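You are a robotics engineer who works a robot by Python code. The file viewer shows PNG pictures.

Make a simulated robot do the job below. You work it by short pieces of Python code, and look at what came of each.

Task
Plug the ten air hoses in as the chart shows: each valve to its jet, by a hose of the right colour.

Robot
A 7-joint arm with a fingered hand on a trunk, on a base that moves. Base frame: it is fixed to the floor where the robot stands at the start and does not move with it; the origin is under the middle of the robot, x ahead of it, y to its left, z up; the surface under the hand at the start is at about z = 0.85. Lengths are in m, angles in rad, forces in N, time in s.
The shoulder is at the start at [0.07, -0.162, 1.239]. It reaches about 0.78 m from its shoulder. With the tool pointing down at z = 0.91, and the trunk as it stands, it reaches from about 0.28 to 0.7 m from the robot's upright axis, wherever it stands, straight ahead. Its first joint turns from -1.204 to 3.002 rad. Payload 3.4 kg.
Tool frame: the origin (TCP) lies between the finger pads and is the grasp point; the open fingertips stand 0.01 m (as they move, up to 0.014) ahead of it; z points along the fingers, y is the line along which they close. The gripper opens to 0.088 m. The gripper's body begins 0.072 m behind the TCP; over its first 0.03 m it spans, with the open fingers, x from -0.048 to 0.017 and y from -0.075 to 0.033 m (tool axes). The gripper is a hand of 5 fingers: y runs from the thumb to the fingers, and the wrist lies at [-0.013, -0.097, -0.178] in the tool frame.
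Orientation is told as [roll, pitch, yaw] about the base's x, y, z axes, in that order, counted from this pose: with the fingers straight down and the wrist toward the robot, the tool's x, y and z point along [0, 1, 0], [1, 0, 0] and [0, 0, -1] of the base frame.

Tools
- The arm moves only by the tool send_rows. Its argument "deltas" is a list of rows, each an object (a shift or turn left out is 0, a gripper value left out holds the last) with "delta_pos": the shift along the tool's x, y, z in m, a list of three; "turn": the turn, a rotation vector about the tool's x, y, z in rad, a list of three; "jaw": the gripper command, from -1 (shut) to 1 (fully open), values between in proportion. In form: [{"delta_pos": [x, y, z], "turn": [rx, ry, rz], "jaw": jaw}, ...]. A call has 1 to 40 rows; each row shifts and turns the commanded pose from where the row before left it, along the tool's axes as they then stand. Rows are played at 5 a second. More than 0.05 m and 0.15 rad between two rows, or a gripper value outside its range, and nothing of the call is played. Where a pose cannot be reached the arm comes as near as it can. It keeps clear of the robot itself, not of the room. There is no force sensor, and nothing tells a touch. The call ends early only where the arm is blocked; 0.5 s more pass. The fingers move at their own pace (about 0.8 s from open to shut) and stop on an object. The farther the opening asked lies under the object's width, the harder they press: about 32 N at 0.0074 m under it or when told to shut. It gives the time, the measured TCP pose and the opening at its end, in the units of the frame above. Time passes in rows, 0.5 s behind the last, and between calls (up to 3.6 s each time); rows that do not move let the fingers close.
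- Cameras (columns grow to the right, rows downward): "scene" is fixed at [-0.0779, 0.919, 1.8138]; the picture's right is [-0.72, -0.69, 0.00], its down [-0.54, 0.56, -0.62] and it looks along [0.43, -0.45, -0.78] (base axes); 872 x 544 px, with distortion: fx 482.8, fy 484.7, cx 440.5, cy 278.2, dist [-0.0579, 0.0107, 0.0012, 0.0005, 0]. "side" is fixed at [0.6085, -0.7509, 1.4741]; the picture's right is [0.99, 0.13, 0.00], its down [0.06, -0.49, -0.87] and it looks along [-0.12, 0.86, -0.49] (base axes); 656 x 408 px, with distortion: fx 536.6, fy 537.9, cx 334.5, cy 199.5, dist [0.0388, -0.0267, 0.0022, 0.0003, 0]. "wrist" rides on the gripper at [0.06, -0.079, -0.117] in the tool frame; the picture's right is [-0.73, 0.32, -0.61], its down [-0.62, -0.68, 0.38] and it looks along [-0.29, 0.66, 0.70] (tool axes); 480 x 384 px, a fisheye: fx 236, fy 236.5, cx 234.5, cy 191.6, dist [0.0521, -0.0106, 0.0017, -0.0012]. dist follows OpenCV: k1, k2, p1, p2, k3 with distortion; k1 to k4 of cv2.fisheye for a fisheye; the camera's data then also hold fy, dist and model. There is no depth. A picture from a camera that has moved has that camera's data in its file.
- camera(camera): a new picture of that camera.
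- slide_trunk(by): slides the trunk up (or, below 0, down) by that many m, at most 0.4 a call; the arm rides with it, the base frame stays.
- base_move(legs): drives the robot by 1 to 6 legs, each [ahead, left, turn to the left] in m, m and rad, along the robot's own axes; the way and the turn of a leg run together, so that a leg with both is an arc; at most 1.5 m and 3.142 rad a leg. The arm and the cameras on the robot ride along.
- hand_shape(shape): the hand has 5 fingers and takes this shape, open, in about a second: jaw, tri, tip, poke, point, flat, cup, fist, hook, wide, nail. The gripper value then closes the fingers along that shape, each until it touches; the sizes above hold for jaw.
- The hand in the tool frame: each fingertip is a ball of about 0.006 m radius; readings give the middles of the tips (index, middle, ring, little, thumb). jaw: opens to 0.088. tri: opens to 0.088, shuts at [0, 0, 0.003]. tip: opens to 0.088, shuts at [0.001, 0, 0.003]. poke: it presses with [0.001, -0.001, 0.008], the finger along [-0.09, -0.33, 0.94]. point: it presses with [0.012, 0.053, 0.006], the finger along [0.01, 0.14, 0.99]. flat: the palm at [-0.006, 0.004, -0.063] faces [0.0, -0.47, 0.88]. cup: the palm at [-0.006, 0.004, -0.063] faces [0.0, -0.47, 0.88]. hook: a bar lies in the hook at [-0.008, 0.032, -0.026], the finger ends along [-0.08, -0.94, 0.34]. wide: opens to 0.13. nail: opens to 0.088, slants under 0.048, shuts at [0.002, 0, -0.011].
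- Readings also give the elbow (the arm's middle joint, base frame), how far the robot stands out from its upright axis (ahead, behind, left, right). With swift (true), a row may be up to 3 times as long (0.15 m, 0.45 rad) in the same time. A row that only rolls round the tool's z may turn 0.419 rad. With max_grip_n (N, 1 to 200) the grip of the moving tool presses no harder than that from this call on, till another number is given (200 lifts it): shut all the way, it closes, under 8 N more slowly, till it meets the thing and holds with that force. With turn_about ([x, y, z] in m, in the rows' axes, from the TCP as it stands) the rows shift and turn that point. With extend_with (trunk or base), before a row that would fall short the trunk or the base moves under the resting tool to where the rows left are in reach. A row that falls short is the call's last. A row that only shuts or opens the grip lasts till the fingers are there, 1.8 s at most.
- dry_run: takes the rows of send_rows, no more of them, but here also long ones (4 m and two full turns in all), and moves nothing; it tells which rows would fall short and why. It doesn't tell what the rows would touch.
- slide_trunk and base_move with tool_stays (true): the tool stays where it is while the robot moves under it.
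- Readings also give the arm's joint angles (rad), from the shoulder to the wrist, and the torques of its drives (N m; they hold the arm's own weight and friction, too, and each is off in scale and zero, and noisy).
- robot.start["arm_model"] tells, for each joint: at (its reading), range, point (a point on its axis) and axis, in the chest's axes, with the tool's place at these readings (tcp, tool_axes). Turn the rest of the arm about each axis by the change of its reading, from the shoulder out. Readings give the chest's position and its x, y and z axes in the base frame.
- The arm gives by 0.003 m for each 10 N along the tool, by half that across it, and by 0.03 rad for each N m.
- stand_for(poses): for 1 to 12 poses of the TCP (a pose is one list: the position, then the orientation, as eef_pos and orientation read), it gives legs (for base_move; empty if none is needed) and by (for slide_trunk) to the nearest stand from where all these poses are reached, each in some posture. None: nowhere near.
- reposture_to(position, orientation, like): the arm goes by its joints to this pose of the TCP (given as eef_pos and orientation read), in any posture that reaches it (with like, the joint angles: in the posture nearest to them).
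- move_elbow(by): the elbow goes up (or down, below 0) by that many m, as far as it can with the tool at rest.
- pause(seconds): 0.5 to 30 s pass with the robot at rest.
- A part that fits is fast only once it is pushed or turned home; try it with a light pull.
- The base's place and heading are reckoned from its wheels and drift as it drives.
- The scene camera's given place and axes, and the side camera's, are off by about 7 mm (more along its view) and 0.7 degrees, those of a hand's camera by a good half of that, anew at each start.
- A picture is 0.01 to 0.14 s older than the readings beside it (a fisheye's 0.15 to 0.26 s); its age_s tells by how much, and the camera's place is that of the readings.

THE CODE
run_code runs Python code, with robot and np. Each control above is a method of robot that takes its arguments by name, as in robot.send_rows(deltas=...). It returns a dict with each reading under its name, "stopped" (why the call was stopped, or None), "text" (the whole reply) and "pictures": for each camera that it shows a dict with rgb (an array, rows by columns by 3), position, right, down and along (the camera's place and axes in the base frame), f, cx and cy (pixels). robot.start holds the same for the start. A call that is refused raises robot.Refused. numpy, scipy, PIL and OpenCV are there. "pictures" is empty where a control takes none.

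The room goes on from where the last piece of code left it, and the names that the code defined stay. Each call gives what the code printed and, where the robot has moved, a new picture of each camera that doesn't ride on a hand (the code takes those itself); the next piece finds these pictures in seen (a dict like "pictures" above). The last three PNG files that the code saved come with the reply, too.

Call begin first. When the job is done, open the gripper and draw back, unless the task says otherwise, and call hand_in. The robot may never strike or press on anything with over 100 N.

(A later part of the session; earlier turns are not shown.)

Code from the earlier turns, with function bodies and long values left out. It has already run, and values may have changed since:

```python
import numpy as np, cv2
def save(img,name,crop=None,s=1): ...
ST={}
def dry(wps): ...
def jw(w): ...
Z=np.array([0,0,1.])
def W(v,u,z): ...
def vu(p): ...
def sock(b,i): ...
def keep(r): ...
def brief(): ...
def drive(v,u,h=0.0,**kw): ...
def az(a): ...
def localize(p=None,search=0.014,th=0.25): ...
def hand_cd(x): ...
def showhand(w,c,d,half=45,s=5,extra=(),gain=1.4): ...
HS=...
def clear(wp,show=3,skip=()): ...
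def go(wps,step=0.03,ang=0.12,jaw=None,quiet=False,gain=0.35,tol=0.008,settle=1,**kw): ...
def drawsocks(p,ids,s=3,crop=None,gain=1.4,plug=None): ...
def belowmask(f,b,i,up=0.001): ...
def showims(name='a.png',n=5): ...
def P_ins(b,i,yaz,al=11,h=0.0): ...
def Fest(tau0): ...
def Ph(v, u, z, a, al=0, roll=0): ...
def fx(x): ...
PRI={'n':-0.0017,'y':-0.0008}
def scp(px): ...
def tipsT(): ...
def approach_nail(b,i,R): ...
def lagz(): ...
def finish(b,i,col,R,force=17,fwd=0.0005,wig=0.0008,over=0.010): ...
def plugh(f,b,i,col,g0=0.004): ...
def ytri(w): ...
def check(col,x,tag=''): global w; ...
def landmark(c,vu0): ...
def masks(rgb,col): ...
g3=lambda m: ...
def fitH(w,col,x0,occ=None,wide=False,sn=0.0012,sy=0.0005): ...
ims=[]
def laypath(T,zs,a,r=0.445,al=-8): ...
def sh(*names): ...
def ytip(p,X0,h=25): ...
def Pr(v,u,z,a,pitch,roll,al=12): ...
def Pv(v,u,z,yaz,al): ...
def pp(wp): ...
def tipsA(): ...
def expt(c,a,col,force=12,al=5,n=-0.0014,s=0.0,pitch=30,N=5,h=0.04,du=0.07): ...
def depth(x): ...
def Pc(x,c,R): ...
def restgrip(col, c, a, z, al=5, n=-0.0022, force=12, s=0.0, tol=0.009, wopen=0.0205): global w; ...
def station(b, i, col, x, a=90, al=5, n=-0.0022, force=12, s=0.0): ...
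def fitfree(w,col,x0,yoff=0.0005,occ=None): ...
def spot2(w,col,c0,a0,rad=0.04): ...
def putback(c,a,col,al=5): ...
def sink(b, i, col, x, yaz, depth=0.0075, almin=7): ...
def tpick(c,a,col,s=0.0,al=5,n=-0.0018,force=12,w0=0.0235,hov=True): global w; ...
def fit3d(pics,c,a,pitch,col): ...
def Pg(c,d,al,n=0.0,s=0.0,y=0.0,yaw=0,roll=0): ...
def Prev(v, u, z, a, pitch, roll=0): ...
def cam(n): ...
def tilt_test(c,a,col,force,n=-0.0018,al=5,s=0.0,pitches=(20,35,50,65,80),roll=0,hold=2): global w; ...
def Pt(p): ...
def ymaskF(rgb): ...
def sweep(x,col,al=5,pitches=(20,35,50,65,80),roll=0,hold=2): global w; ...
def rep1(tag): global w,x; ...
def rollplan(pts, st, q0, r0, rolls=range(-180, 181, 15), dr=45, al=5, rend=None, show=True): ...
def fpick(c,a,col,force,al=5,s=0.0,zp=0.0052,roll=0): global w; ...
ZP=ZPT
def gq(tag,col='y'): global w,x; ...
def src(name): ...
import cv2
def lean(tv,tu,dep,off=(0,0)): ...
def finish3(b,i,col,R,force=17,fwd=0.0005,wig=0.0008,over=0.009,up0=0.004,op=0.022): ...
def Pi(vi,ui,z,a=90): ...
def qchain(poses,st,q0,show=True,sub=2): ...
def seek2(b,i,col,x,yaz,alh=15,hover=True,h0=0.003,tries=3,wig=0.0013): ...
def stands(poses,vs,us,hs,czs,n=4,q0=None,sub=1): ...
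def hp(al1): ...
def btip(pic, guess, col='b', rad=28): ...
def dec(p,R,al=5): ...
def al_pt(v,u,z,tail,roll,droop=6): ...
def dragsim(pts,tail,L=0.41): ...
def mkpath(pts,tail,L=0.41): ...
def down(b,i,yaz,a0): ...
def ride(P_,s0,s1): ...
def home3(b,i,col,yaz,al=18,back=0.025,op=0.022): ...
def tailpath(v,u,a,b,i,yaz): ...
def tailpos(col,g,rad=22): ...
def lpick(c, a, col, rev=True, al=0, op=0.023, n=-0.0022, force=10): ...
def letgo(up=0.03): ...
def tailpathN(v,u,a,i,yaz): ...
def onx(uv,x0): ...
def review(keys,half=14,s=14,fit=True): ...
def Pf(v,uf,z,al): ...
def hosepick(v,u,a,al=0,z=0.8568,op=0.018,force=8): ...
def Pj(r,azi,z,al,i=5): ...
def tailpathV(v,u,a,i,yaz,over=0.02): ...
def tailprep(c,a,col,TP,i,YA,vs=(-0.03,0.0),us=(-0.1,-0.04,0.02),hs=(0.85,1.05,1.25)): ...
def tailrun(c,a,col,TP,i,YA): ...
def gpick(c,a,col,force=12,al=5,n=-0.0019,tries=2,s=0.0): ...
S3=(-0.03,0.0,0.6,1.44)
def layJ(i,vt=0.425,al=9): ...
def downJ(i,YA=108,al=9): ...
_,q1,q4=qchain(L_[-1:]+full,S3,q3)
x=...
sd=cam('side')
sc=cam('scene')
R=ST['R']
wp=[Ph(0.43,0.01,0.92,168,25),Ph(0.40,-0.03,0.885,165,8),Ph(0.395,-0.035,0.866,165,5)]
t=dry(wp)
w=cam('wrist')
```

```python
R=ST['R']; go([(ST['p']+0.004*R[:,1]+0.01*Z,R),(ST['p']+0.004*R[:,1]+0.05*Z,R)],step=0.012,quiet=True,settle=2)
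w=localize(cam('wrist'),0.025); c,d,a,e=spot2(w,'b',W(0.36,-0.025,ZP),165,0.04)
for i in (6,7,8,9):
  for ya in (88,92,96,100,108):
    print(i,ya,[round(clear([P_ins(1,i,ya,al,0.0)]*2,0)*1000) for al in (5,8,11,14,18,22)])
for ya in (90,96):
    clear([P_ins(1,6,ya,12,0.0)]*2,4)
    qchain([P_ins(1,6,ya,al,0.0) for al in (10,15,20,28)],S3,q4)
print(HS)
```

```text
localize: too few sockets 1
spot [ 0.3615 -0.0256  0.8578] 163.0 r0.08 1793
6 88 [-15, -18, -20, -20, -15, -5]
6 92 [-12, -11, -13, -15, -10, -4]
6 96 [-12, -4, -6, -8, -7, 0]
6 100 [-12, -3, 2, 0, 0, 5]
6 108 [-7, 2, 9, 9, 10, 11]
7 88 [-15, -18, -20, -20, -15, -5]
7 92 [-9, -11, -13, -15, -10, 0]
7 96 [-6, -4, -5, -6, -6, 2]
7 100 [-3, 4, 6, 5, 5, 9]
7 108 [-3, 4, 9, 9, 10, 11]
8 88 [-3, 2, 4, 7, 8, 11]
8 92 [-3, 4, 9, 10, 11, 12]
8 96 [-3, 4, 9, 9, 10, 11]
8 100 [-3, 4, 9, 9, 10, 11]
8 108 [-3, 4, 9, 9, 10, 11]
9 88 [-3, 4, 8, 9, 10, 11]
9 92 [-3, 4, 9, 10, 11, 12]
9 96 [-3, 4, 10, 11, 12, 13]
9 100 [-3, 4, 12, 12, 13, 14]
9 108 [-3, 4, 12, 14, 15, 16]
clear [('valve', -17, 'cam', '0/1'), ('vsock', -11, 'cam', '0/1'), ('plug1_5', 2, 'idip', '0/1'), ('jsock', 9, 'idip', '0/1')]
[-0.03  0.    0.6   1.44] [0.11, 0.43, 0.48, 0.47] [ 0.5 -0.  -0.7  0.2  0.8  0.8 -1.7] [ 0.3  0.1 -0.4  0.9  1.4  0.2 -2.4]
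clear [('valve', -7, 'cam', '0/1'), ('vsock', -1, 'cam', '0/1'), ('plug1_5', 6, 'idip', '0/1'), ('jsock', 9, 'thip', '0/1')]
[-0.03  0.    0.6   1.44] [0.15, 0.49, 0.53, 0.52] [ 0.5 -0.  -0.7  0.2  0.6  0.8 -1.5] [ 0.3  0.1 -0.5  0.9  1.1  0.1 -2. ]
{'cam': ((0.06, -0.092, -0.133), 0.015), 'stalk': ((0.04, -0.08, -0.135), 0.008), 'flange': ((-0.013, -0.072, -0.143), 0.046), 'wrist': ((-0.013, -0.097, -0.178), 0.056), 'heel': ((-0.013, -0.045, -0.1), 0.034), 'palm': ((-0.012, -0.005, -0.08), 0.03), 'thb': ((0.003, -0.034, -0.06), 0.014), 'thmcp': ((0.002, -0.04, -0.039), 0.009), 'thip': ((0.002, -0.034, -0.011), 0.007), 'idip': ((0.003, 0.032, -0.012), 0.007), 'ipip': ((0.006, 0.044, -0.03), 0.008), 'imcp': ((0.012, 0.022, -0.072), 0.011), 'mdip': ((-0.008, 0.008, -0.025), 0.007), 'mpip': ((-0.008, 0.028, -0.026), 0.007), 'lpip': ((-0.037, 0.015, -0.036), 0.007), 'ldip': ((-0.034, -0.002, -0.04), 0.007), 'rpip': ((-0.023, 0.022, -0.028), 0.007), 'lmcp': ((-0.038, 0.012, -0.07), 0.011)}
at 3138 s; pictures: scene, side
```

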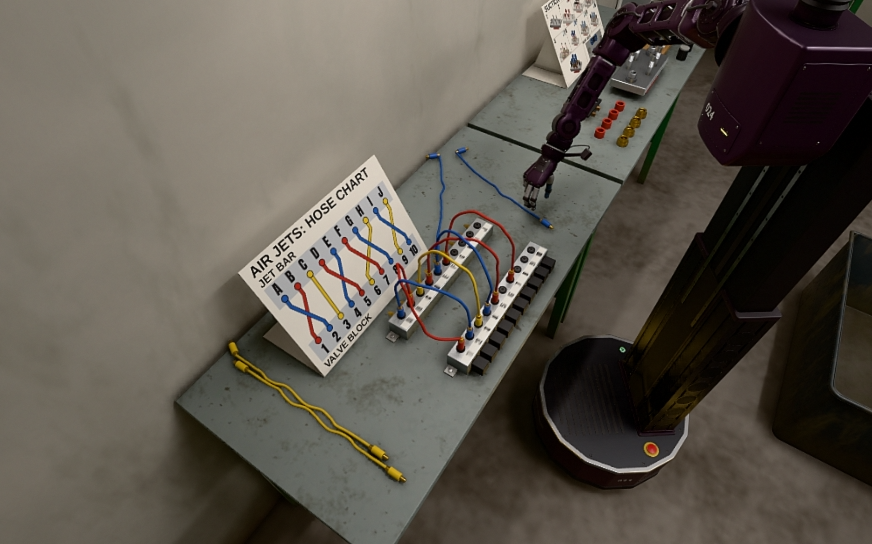

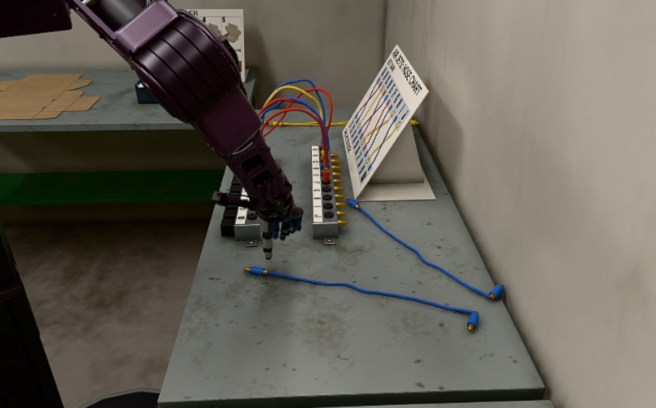

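```python
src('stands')
AL=7
pk=[Ph(*vu(c),a,5),Pr(0.372,-0.028,0.93,165,-14,0,AL),Pr(0.39,-0.04,1.03,166,-33,20,AL),Pr(0.42,-0.07,1.13,170,-50,48,AL),Pr(0.465,-0.11,1.22,178,-67,82,AL),Pr(0.49,-0.14,1.27,180,-79,98,AL),Pr(0.50,-0.15,1.293,175,-84,98,AL)]
L_=[Pr(0.495,-0.10,1.281,120,-82,45,AL),Pr(0.485,-0.04,1.262,104,-76,35,AL),Pr(0.47,0.04,1.23,100,-68,40,AL),Pr(0.46,0.13,1.195,99,-58,50,AL)]
for P in pk+L_: dec(*P)
o=stands(pk+L_,(-0.18,-0.14,-0.10,-0.06),(-0.26,-0.2,-0.14,-0.08),(0.45,0.6,0.8),[1.44],q0=[0.1,0.8,-1.0,1.6,0.1,-0.5,1.0])
```

```text
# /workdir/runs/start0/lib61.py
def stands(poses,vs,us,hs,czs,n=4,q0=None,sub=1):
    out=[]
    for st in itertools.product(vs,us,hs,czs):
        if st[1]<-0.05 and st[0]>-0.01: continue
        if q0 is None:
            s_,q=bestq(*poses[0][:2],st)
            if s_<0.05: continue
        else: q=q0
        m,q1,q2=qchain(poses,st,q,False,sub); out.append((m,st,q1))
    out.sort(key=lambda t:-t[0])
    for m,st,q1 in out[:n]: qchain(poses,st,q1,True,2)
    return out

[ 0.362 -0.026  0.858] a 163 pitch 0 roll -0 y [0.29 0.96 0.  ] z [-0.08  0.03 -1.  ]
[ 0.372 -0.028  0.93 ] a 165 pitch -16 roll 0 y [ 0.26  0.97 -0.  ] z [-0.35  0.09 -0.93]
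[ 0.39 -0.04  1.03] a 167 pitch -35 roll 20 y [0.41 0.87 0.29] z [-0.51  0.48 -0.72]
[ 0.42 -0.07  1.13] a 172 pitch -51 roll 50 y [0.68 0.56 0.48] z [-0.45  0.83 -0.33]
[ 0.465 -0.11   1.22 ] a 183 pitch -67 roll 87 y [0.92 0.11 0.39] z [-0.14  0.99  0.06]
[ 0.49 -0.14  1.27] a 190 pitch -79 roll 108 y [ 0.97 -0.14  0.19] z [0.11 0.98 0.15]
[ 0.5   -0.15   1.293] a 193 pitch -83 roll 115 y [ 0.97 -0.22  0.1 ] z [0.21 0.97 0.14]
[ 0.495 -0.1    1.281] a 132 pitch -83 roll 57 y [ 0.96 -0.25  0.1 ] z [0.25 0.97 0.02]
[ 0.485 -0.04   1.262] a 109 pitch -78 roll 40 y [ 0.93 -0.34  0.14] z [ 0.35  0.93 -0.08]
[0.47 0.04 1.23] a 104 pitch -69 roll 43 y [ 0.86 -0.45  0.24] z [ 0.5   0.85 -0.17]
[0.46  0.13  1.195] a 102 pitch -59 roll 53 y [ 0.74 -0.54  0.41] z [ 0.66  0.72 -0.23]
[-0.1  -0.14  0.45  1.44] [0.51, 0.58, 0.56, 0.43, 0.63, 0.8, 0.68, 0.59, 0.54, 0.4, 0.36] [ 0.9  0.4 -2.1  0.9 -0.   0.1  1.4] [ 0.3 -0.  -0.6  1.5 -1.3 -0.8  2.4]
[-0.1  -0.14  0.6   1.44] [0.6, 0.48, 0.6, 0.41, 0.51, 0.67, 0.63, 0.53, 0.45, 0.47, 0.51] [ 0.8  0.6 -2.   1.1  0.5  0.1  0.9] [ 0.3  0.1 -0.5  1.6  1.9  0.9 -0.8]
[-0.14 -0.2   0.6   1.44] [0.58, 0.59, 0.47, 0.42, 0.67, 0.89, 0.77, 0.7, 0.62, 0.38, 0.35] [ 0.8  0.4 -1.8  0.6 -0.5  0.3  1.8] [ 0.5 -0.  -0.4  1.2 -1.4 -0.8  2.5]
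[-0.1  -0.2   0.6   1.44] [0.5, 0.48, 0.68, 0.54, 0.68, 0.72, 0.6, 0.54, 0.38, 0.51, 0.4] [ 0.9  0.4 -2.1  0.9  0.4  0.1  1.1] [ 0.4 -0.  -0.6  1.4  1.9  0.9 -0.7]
at 3138 s; pictures: none, as the robot has not moved
```

```python
open('lib72.py','w').write('''
def downJ(i,YA=106,al=7,aT=98):
    u=vu(sock(1,i))[1]-0.268
    return [Pr(0.465,0.200+u,1.18,aT,-52,54,al),Pr(0.472,0.192+u,1.125,aT,-20,78,al),Pr(0.486,0.198+u,1.068,aT,20,92,al),Pr(0.498,0.222+u,1.018,aT,55,94,al),Pr(0.503,0.248+u,0.972,aT,78,YA+90-aT,al)]
def jetrun(i,col,x,YA=106,aT=98,lo=3,hi=20):
    A=lambda: float(np.degrees(x[3])); u=vu(sock(1,i))[1]-0.268
    B=downJ(i,YA,float(np.clip(A(),2,15)),aT)
    go(B[:3],step=0.016,ang=0.09,quiet=True,settle=1); x=check(col,x,'B2 t%.1f'%ST['r']['time_s'])
    for k in range(5):
        if ST['he']>0.27 or A()<-12 or A()>30: return False,x
        if lo<=A()<=hi: break
        P=Pr(0.49,0.205+u,1.062,aT,40,104 if A()<lo else 78,float(np.clip(A(),0,25)))
        if clear([(ST['p'],ST['R']),P],0)<0.005: print('no room for pulse'); break
        go([P],step=0.016,ang=0.1,quiet=True,settle=1,gain=0); x=check(col,x,'pulse t%.1f'%ST['r']['time_s'])
    B=downJ(i,YA,float(np.clip(A()+2,8,25)),aT)
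    if clear([(ST['p'],ST['R'])]+B[3:],0)<0.003: print('no room'); return False,x
    go(B[3:],step=0.016,ang=0.1,quiet=True,settle=1); x=check(col,x,'B4 t%.1f'%ST['r']['time_s'])
    if ST['he']>0.27 or A()<-4 or A()>34:
        go([downJ(i,YA,float(np.clip(A(),0,30)),aT)[k] for k in (3,2)],step=0.016,ang=0.1,quiet=True,settle=1); return False,check(col,x,'back')
    ok,x=seek2(1,i,col,x,YA,alh=10); print(ok)
    if ok: d,x=sink(1,i,col,x,YA,almin=11); ok=d<-0.0042
    return ok,x
''')
exec(compile(open('lib72.py').read(),'/workdir/runs/start0/lib72.py','exec'))
import os; print(os.getcwd())
S1=(-0.10,-0.14,0.6,1.44)
_,q1,q2=qchain(pk+L_,S1,[0.8,0.6,-2.0,1.1,0.5,0.1,0.9])
for al in (3,8,15):
    B_=downJ(6,106,al); full=L_[-1:]+B_+[P_ins(1,6,106,max(al,10),0.03),P_ins(1,6,106,max(al,10),0.0)]
    clear(full,3)
    for S in [(-0.03,0.0,0.6,1.44),(-0.01,0.02,0.6,1.44),(-0.01,0.04,0.5,1.44)]: qchain(full,S,[0.08,0.63,-0.85,2.19,2.05,1.42,-0.61])
go([Ph(0.39,-0.035,1.0,163,5)],quiet=True)
drive(*S1[:3],tool_stays=True)
print(brief())
```

```text
/workdir/runs/start0
[-0.1  -0.14  0.6   1.44] [0.62, 0.49, 0.6, 0.41, 0.51, 0.67, 0.63, 0.53, 0.45, 0.47, 0.51] [ 0.8  0.6 -1.9  1.1  0.4  0.1  1. ] [ 0.3  0.1 -0.5  1.6  1.9  0.9 -0.8]
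clear [('vsock', 6, 'wrist', '36/36'), ('valve', 8, 'wrist', '36/36'), ('jsock', 8, 'thip', '36/36')]
[-0.03  0.    0.6   1.44] [0.38, 0.51, 0.36, 0.22, 0.48, 0.58, 0.58, 0.15] [-0.2  0.3 -0.3  2.1  2.   0.8 -0.8] [ 0.5  0.  -0.7  0.2  0.4  0.8 -1.3]
[-0.01  0.02  0.6   1.44] [0.3, 0.42, 0.37, 0.24, 0.5, 0.62, 0.62, 0.57] [-0.3  0.3 -0.3  2.2  1.9  0.8 -0.8] [ 0.3  0.2 -0.7  0.6  0.4  0.6 -1.4]
[-0.01  0.04  0.5   1.44] [0.31, 0.43, 0.39, 0.24, 0.5, 0.61, 0.61, 0.54] [-0.3  0.3 -0.4  2.2  2.   0.8 -0.8] [ 0.3  0.1 -0.7  0.6  0.4  0.6 -1.4]
clear [('vsock', 6, 'wrist', '36/36'), ('valve', 8, 'wrist', '36/36'), ('jsock', 8, 'thip', '36/36')]
[-0.03  0.    0.6   1.44] [0.38, 0.54, 0.39, 0.29, 0.6, 0.63, 0.58, 0.15] [-0.2  0.3 -0.3  2.1  2.   0.8 -0.8] [ 0.5  0.  -0.7  0.2  0.4  0.8 -1.3]
[-0.01  0.02  0.6   1.44] [0.3, 0.46, 0.4, 0.3, 0.61, 0.66, 0.62, 0.57] [-0.3  0.3 -0.3  2.2  1.9  0.8 -0.8] [ 0.3  0.2 -0.6  0.6  0.4  0.6 -1.4]
[-0.01  0.04  0.5   1.44] [0.31, 0.46, 0.41, 0.3, 0.61, 0.66, 0.61, 0.54] [-0.3  0.3 -0.4  2.2  2.   0.8 -0.8] [ 0.3  0.1 -0.7  0.6  0.3  0.6 -1.4]
clear [('jsock', 10, 'thip', '36/36'), ('plug1_5', 12, 'idip', '35/36'), ('valve', 13, 'cam', '36/36')]
[-0.03  0.    0.6   1.44] [0.38, 0.59, 0.41, 0.37, 0.68, 0.68, 0.6, 0.54] [-0.2  0.3 -0.3  2.1  2.   0.8 -0.8] [ 0.4  0.1 -0.7  0.6  0.4  0.5 -1.3]
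[-0.01  0.02  0.6   1.44] [0.3, 0.52, 0.42, 0.38, 0.7, 0.71, 0.63, 0.6] [-0.3  0.3 -0.3  2.2  1.9  0.8 -0.8] [ 0.2  0.2 -0.6  0.8  0.3  0.4 -1.4]
[-0.01  0.04  0.5   1.44] [0.31, 0.53, 0.43, 0.38, 0.71, 0.71, 0.63, 0.58] [-0.3  0.3 -0.4  2.2  2.   0.8 -0.8] [ 0.3  0.2 -0.7  0.8  0.3  0.5 -1.3]
drive t3143 vuz[0.3882, -0.0348, 1.0026] w0.0498 q[0.67, 0.95, -1.23, 1.61, 1.16, -0.55, -0.04] elb[0.29, -0.35, 1.29] base[-0.096, -0.14, 0.596] cz1.442 
t3143 vuz[0.3882, -0.0348, 1.0026] w0.0498 q[0.67, 0.95, -1.23, 1.61, 1.16, -0.55, -0.04] elb[0.29, -0.35, 1.29] base[-0.096, -0.14, 0.596] cz1.442
at 3143 s; pictures: scene, side
```

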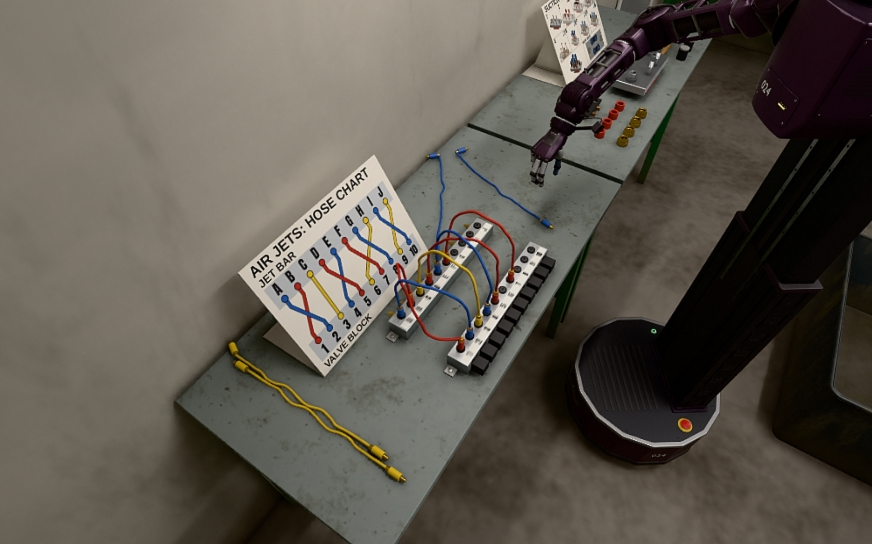

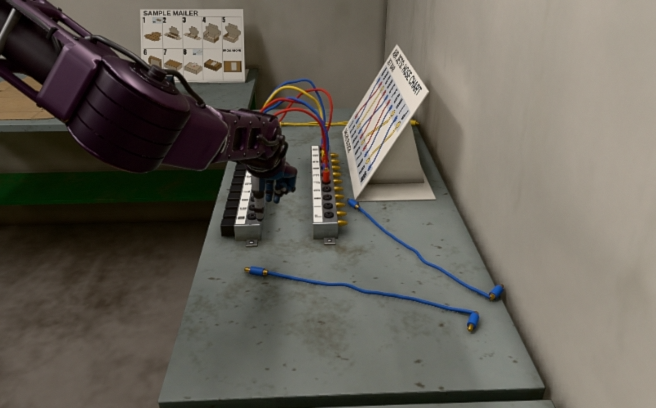

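```python
ims.clear()
go([Ph(0.38,-0.03,0.93,163,5)],quiet=True,settle=3,jaw=jw(0.027))
w=localize(cam('wrist'),0.025); c,d,a,e=spot2(w,'b',c,a,0.04)
t=dry([Ph(*vu(c),a,5)]+pk[1:]+L_); print(t.split('fingertips')[0]); assert t.startswith('every') and e<0.16
x=gpick(c,a,'b',al=5)
PRI['y']=0.5*PRI['y']+0.5*(ytri(cam('wrist'))/1000+0.0004)
go(pk[1:4],step=0.02,ang=0.09,quiet=True,settle=1); x=check('b',x,'p3')
assert ST['he']<0.27 and x[3]>np.radians(-4)
go(pk[4:],step=0.012,ang=0.09,quiet=True,settle=2); x=check('b',x,'p6')
showims('b.png')
```

```text
localize: too few sockets 1
spot [ 0.362  -0.0265  0.8578] 162.7 r0.08 1803
every row is in reach

plug [ 0.3622 -0.0258  0.8578] 163.4 res 0.076 moved [0.2 0.7 0. ]
   down [-0.  -0.9  0.6] [ 5.  -2.5] r0.11
   down [-0.2 -1.7 -0.1] [ 5.  -2.6] r0.10
   shut [ 1.2 -1.5  5.9] [  4.8 -25.5] r0.23 tips y -1.1 0.0096
plug rose or moved on closing
Traceback (most recent call last):
  File "code426", line 5, in <module>
    x=gpick(c,a,'b',al=5)
Stop
at 3152 s; pictures: scene, side
```

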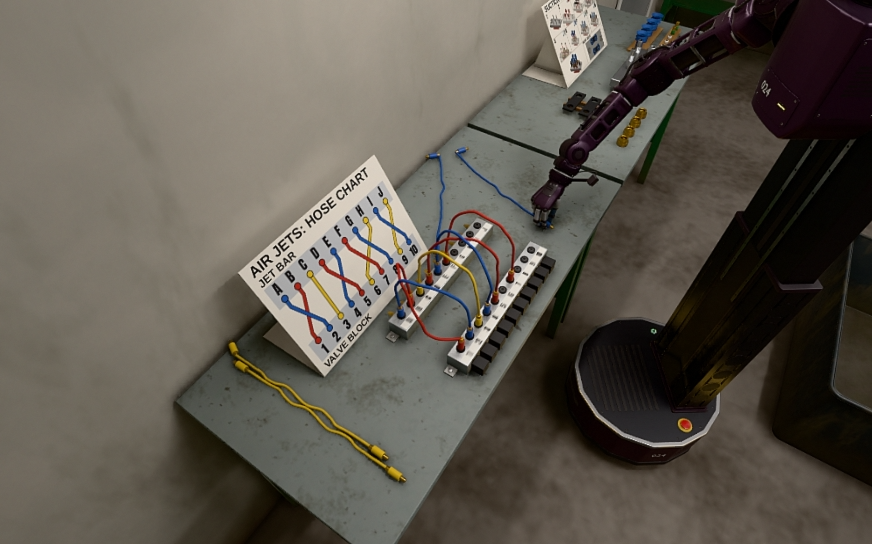

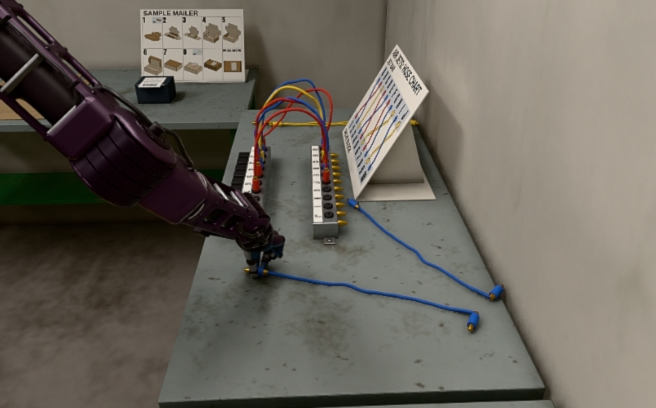

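```python
w=cam('wrist'); x0=np.array([0,-0.0017,0,np.radians(5),0]); x1=fitH(w,'b',x0,wide=True); print(fx(x1),ST['he'],tipsA()[[0,1,4]].tolist())
ims.append(showhand(w,*hand_cd(x1),40,4)); showims('b.png'); save(w['rgb'][130:330,120:320],'a.png',None,4)
```

```text
[-0.8 -2.8 -0.1] [ 9.2 -6.1] 0.174504984084476 [[7.2, 9.4, 4.2], [-6.5, 11.0, 4.1], [0.0, -12.4, 2.3]]
at 3152 s; pictures: b.png, a.png
```

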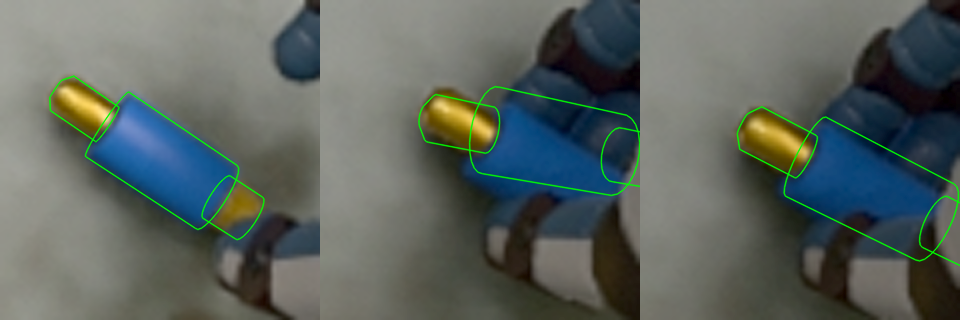

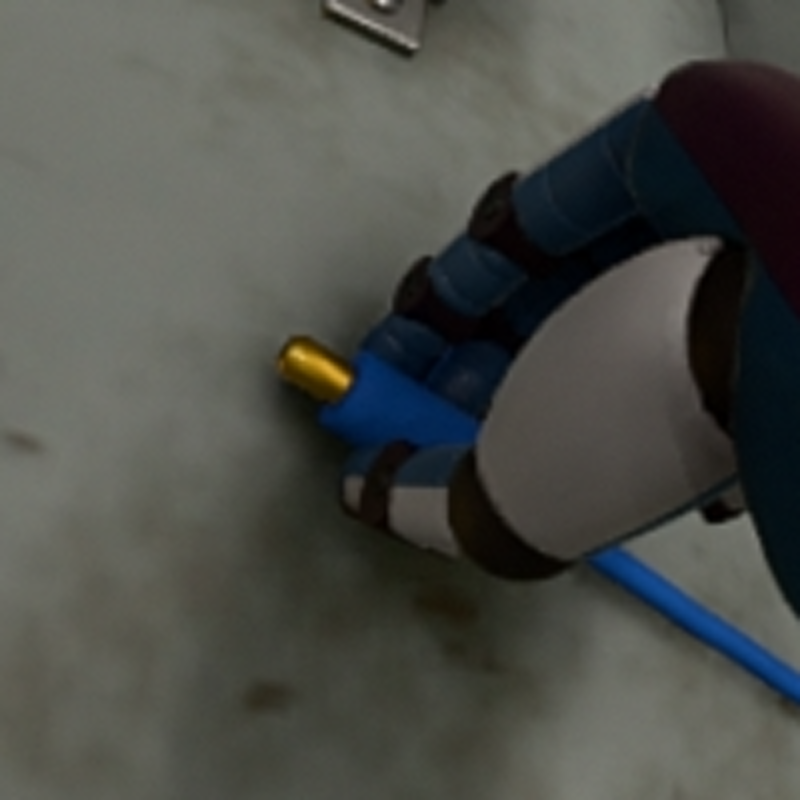

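```python
ims.clear()
PRI['n'],PRI['y'],PRI['be']=-0.0020,-0.0003,np.radians(-4)
go([(ST['p']+0.004*Z,ST['R']),(ST['p']+0.016*Z,ST['R'])],step=0.006,max_grip_n=12,quiet=True,settle=3,gain=0)
x=check('b',x1,'lifted'); PRI['al']=x[3]; print(depth(x),tipsA()[[0,1,4]].tolist())
assert ST['he']<0.22 and x[1]<-0.0012
go(pk[1:4],step=0.02,ang=0.09,quiet=True,settle=1); x=check('b',x,'p3')
assert ST['he']<0.27 and x[3]>np.radians(-4)
go(pk[4:],step=0.012,ang=0.09,quiet=True,settle=2); x=check('b',x,'p6')
showims('b.png')
```

```text
lifted [-1.2 -2.2 -0.3] [ 6.8 -4.4] r0.16 ty -1.8 w 0.0077
[1.7 2.  1.1] [[7.1, 8.8, 4.0], [-8.2, 9.8, 2.5], [-1.3, -12.9, 2.4]]
   p3 [-0.7 -2.3 -0.2] [11.1 -3.9] r0.16 ty -1.0 w 0.0079
   p6 [-0.6 -2.1 -0.1] [10.6 -2.9] r0.14 ty -0.4 w 0.0081
at 3162 s; pictures: scene, side, b.png
```

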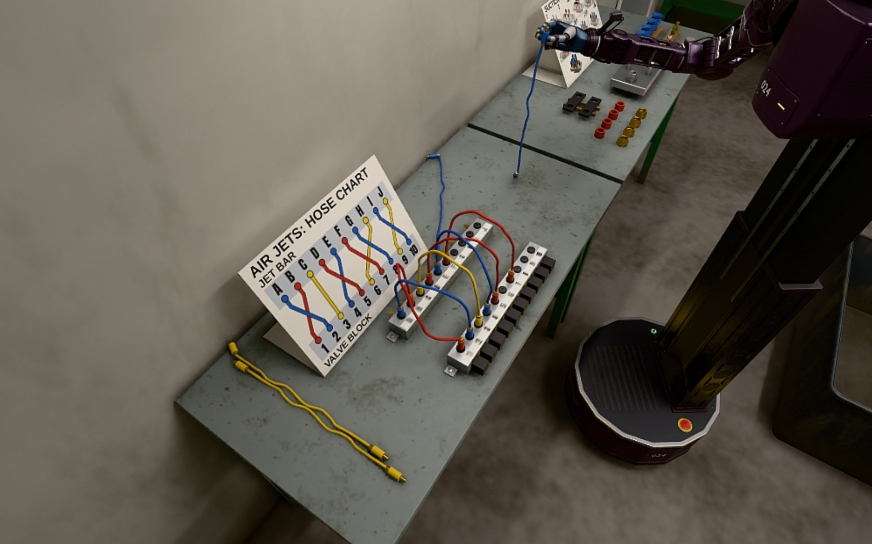

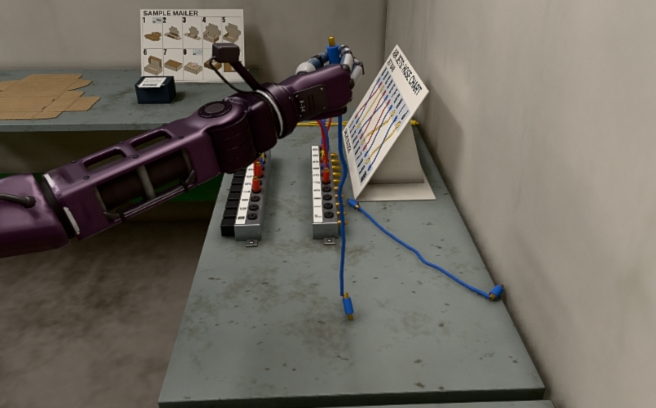

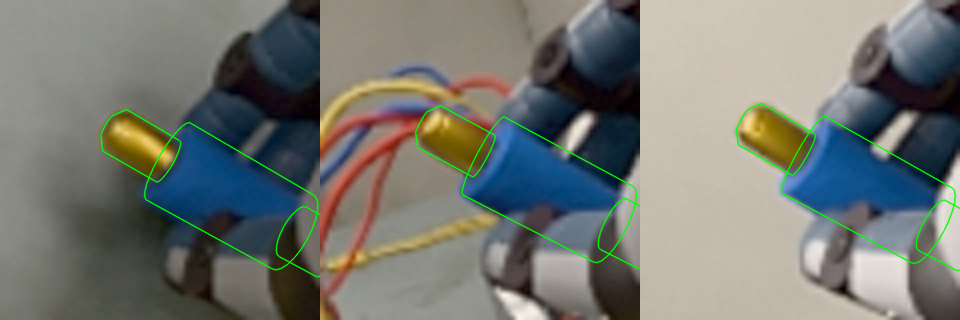

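```python
ims.clear(); AL=10
L_=[Pr(0.497,-0.105,1.298,130,-84,55,AL),Pr(0.492,-0.06,1.284,110,-80,38,AL),Pr(0.483,-0.015,1.26,104,-75,36,AL),Pr(0.47,0.05,1.228,100,-68,40,AL),Pr(0.46,0.13,1.195,99,-58,50,AL)]
t=dry(L_); print(t.split('fingertips')[0]); assert t.startswith('every')
go(L_[:3],step=0.01,ang=0.06,quiet=True,settle=0); go(L_[3:],step=0.014,ang=0.06,quiet=True,settle=2); x=check('b',x,'L4')
assert ST['he']<0.27 and x[3]>np.radians(-3)
S3=(-0.01,0.02,0.6,1.44)
drive(*S3[:3],tool_stays=True); x=check('b',x,'S3')
print(dry(downJ(6,106,8)+[P_ins(1,6,106,11,0.03),P_ins(1,6,106,11,0.0)]).split('fingertips')[0])
showims('b.png')
```

```text
every row is in reach

   L4 [-1.  -1.6 -0.3] [14.7 -3.8] r0.15 ty -2.3 w 0.0076
drive t3174 vuz[0.4624, 0.1228, 1.196] w0.0075 q[-0.15, 0.59, -0.6, 2.17, 1.91, 1.1, -0.53] elb[0.21, -0.22, 1.18] base[-0.006, 0.021, 0.596] cz1.442 
   S3 [-0.7 -1.8 -0.2] [12.3 -3.2] r0.16 ty -1.7 w 0.0075
every row is in reach
at 3174 s; pictures: scene, side, b.png
```

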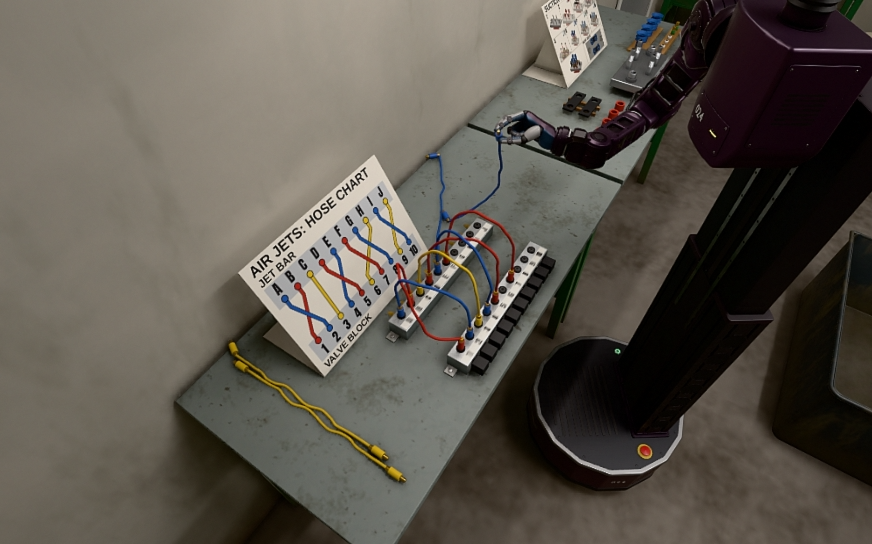

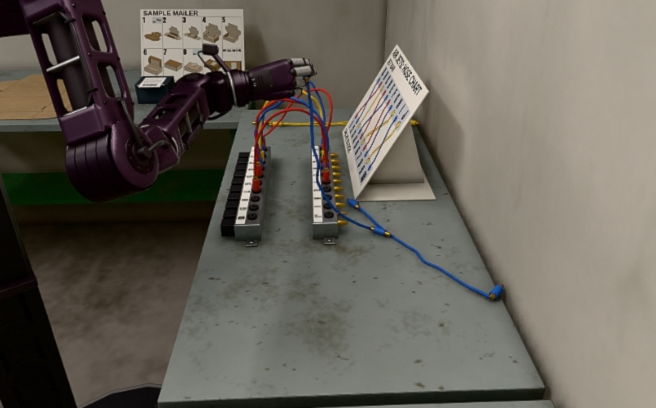

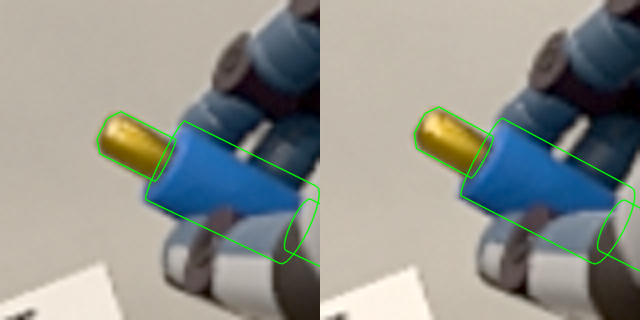

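```python
ims.clear(); AL=11
S1=(-0.11,-0.20,0.6,1.44)
U_=[Pr(0.49,0.05,1.24,112,-72,50,AL),Pr(0.51,-0.03,1.283,120,-80,48,AL),Pr(0.51,-0.10,1.312,125,-85,50,AL),Pr(0.495,-0.27,1.312,125,-86,50,AL)]
def lay2(v=0.49,AL=10,u1=0.13):
    return [Pr(v,-0.25,1.296,120,-85,45,AL),Pr(v,-0.17,1.288,112,-84,38,AL),Pr(v,-0.09,1.279,106,-80,34,AL),Pr(v-0.005,u1-0.15,1.264,103,-75,35,AL),Pr(v-0.015,u1-0.07,1.23,100,-68,40,AL),Pr(v-0.03,u1,1.195,99,-58,50,AL)]
L_=lay2(0.49,AL)
m,_,_=qchain([(ST['p'],ST['R'])]+U_+L_,S1,[0.3,0.1,-0.5,1.6,1.9,0.9,-0.8]); assert m>0.2
drive(*S1[:3],tool_stays=True); x=check('b',x,'S1')
t=dry(U_+L_); print(t.split('fingertips')[0]); assert t.startswith('every') and ST['he']<0.27
go(U_,step=0.012,ang=0.06,quiet=True,settle=4); x=check('b',x,'hang')
showims('b.png')
```

```text
[-0.11 -0.2   0.6   1.44] [0.43, 0.72, 0.51, 0.6, 0.5, 0.62, 0.56, 0.56, 0.55, 0.31, 0.36] [ 0.5  0.  -0.6  1.3  1.8  0.9 -0.5] [ 0.4 -0.  -0.5  1.3 -1.4 -0.8  2.6]
drive t3180 vuz[0.4653, 0.1208, 1.1952] w0.0082 q[0.51, 0.08, -0.69, 1.3, 1.89, 0.96, -0.49] elb[0.18, -0.21, 1.18] base[-0.114, -0.204, 0.602] cz1.442 
   S1 [-1.2 -1.9 -0.2] [12.9 -3.4] r0.16 ty -1.9 w 0.0082
every row is in reach

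   hang [-1.  -1.5 -0.3] [12.6 -3.6] r0.15 ty -2.3 w 0.0082
at 3190 s; pictures: scene, side, b.png
```

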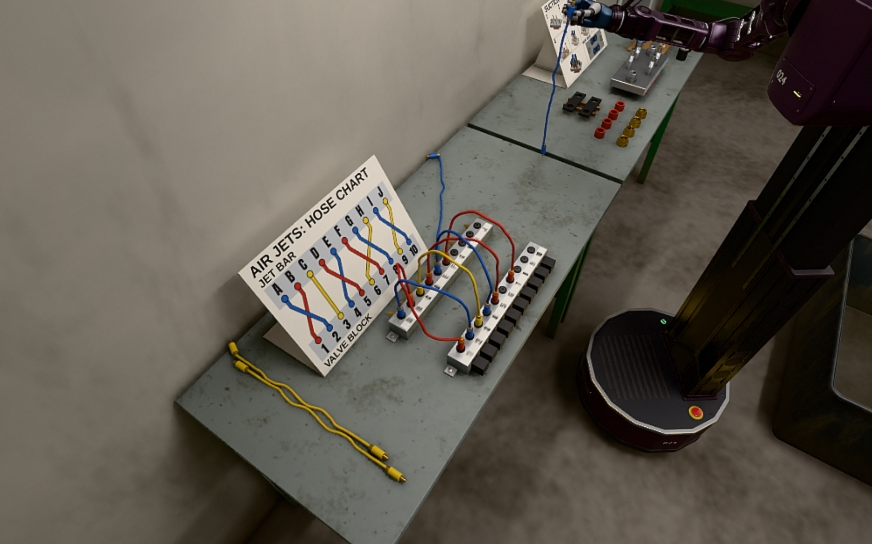

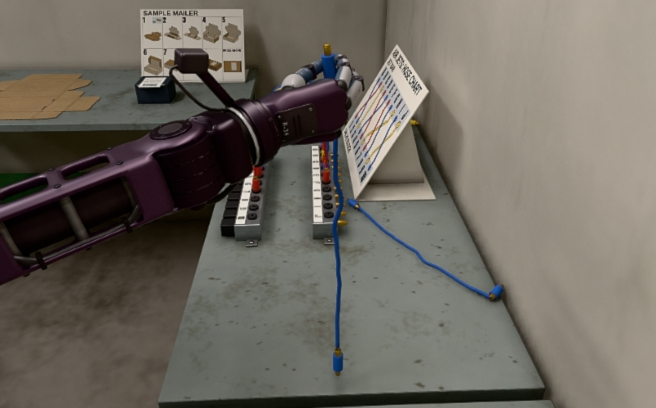

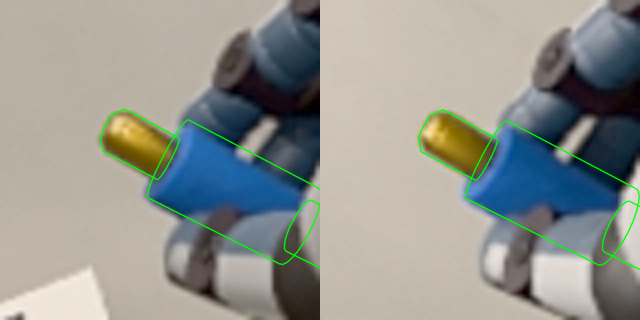

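```python
ims.clear(); fr=[]
for k,P in enumerate(L_):
    go([P],step=0.012,ang=0.06,quiet=True,settle=0,gain=0 if k<5 else 0.35)
    fr.append(cv2.resize(cam('side')['rgb'][200:400,260:420],None,fx=2,fy=2))
x=check('b',x,'L5'); save(np.hstack(fr),'a.png'); showims('b.png')
```

```text
L5 [-1.4 -2.5 -0. ] [12.1 -3.6] r0.15 ty -0.7 w 0.0087
at 3207 s; pictures: scene, side, a.png, b.png
```

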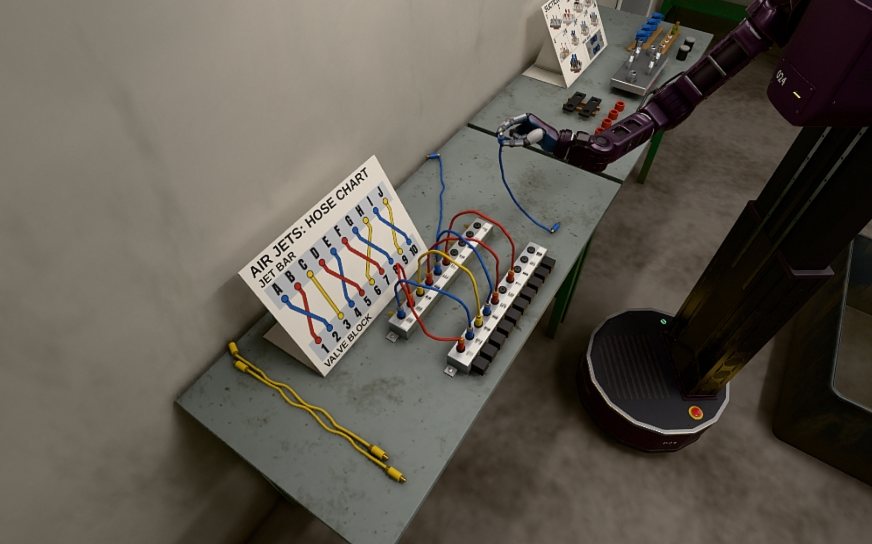

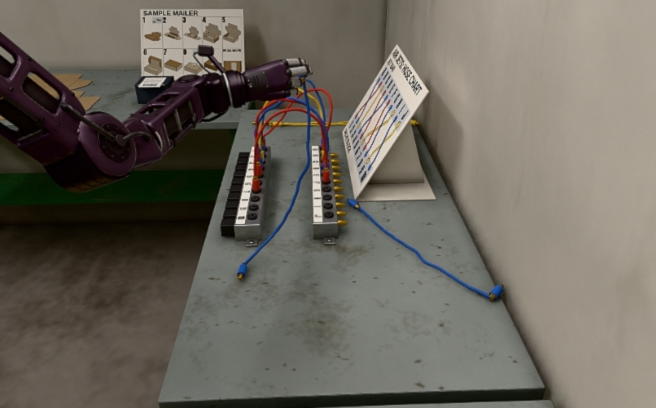

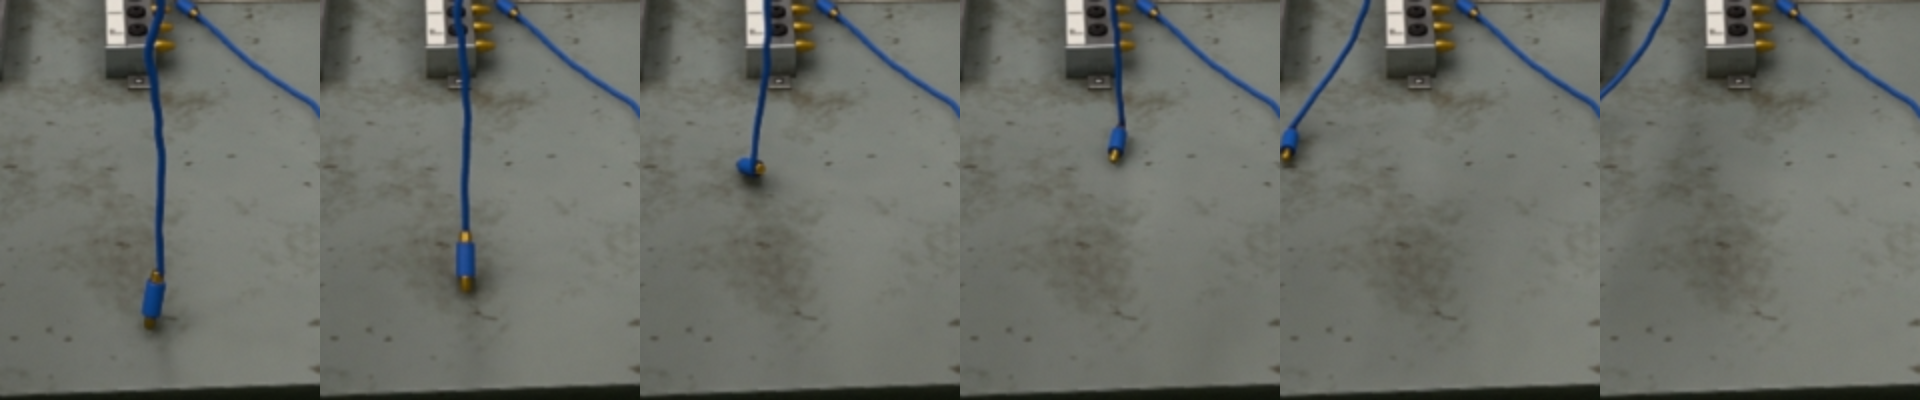

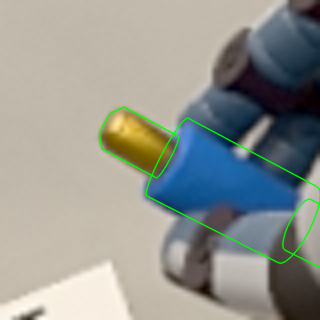

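```python
ims.clear()
drive(*S3[:3],tool_stays=True); x=check('b',x,'S3')
t=dry(downJ(6,106,10)+[P_ins(1,6,106,11,0.03),P_ins(1,6,106,11,0.0)]); print(t.split('fingertips')[0]); assert t.startswith('every') and ST['he']<0.27
try:
    ok,x=jetrun(6,'b',x,106,98); print('result',ok)
finally: showims('b.png')
```

```text
drive t3212 vuz[0.4477, 0.1297, 1.1951] w0.0086 q[-0.11, 0.63, -0.69, 2.17, 1.88, 1.18, -0.49] elb[0.22, -0.21, 1.18] base[-0.012, 0.018, 0.606] cz1.441 
   S3 [-1.3 -1.9 -0.1] [10.6 -3.5] r0.15 ty -0.8 w 0.0086
every row is in reach

   B2 t3216.4 [-2.  -0.8 -0.5] [ 6.9 -2.8] r0.13 ty -1.9 w 0.0081
   B4 t3219.2 [-1.7 -0.5 -0.6] [ 7.6 -3.9] r0.17 ty -2.0 w 0.0081
   hover [-2.  -0.7 -0.4] [ 9.8 -2.7] r0.17 ray -0.9 side 2.4 z 11.9 tilt [-0. -0.] 54 [-2.   1.3  0.3]
   servo [-2.3 -1.1 -0.4] [12.  -3.3] r0.20 ray -0.4 side -0.0 z 4.7 tilt [ 2. -1.] 41 [-0.7  0.5  0.4]
   tap [-3.1 -1.1 -0.4] [14.4 -3.6] r0.21 ray 1.7 side -0.7 z -1.6 tilt [ 5. -1.] 34 [-2.  -0.1  0.4]
   slide [-2.1 -1.1 -0.4] [10.4 -3.9] r0.23 ray -1.0 side -0.2 z -4.8 tilt [ 1. -2.] 23 [-1.8  0.1 -1.1]
      F [ 1. -1. -2.]
True
   sunk [-3.9 -0.8 -0.6] [16.  -3.6] r0.20 tip [ 2.6  0.4 -4.3] F [-1. -1. -6.] lag [1.  0.9 3.9]
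result True
at 3229 s; pictures: scene, side, b.png
```

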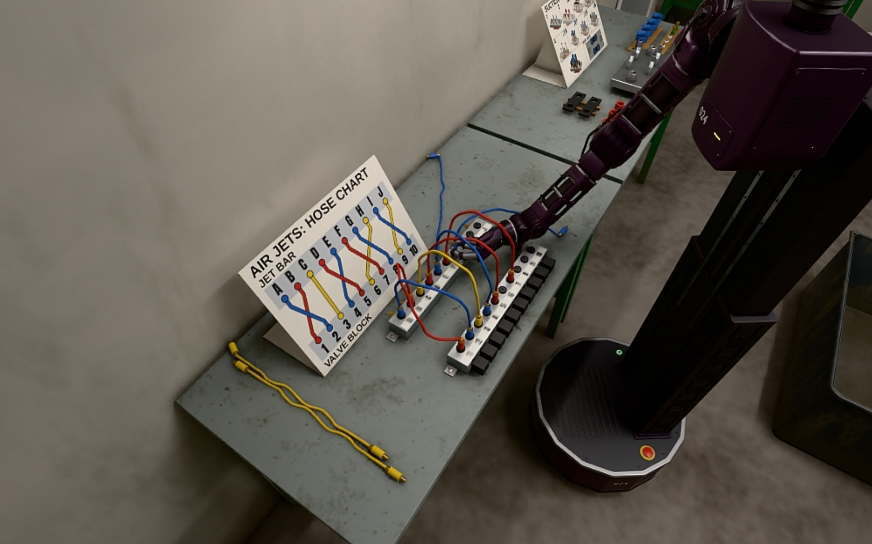

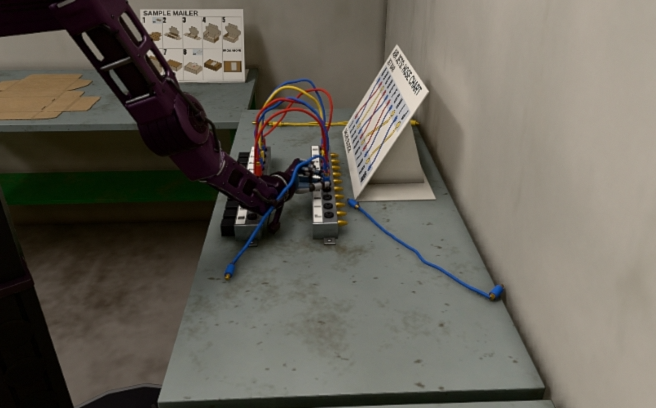

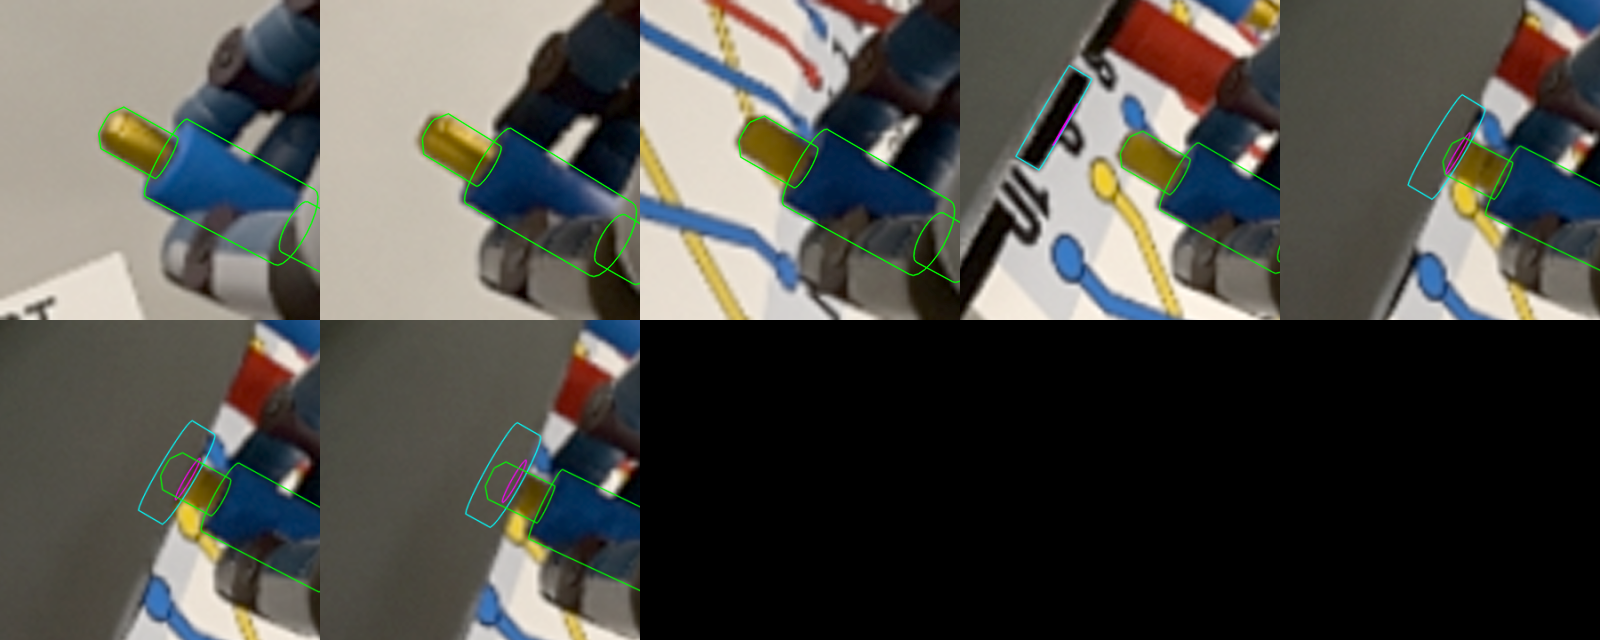

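```python
ims.clear()
R=ST['R']; p=ST['p']
go([(p+0.001*az(t)-0.0012*Z,R) for t in (200,290,20,110,200)]+[(p-0.0012*Z,R)],step=0.005,quiet=True,gain=0,settle=3)
w=cam('wrist'); x=fitH(w,'b',x,occ=belowmask(w,1,6,0.004),wide=True); ch,dh=hand_cd(x); tip=w['tp']+w['tR']@(ch+0.025*dh)-sock(1,6)
print(fx(x),'r%.2f'%ST['he'],'tip',(vu(tip)*1000).round(1),Fest(ST['tau0']).round(0),(vu(ST['mp']-ST['p'])*1000).round(1)); ims.append(drawsocks(w,[(1,6)],4,(145,178,235,268),plug=(w['tp']+w['tR']@ch,w['tR']@dh)))
go([(p+0.0005*Z,R)],quiet=True,gain=0,settle=1)
try:
    if tip[2]<-0.004: ok=home3(1,6,'b',107); print(ok)
finally: showims('b.png')
```

```text
[-3.8 -0.7 -0.6] [15.8 -3.8] r0.20 tip [ 2.5  0.3 -4.8] [ 0. -1. -5.] [0.9 1.1 3.1]
   open t3235.2 gap 5.6 r0.18 brass 66 rel [3.9 0.2 4.1] F [-0. -0.  1.] [[7.2, 17.3, 3.4], [-0.2, -16.9, 1.3]] 85
   push lag 5.3 t3240.7 gap 5.3 r0.17 brass 64 rel [-1.4 -1.2 -8.1] F [ -5.  -2. -11.] [[6.2, 6.6, 3.2], [-1.7, -12.3, 2.2]] 58
   more lag 5.5 t3242.8 gap 4.7 r0.15 brass 62 rel [ -1.3  -0.5 -10.2] F [ -7.  -1. -10.] [[6.2, 6.6, 3.2], [-0.1, -10.2, 2.7]] 60
   more lag 5.1 t3244.9 gap 4.6 r0.17 brass 66 rel [ -2.1   0.2 -10.9] F [ -9.  -0. -12.] [[4.8, 5.3, 3.2], [-0.5, -10.1, 1.4]] 46
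   free t3249.7 gap 4.4 r0.17 brass 35 rel [ 8.1  0.8 27.8] F [-1. -1.  1.] [[6.6, 15.9, 2.5], [0.1, -18.1, 2.0]] 87
False
at 3250 s; pictures: scene, side, b.png
```

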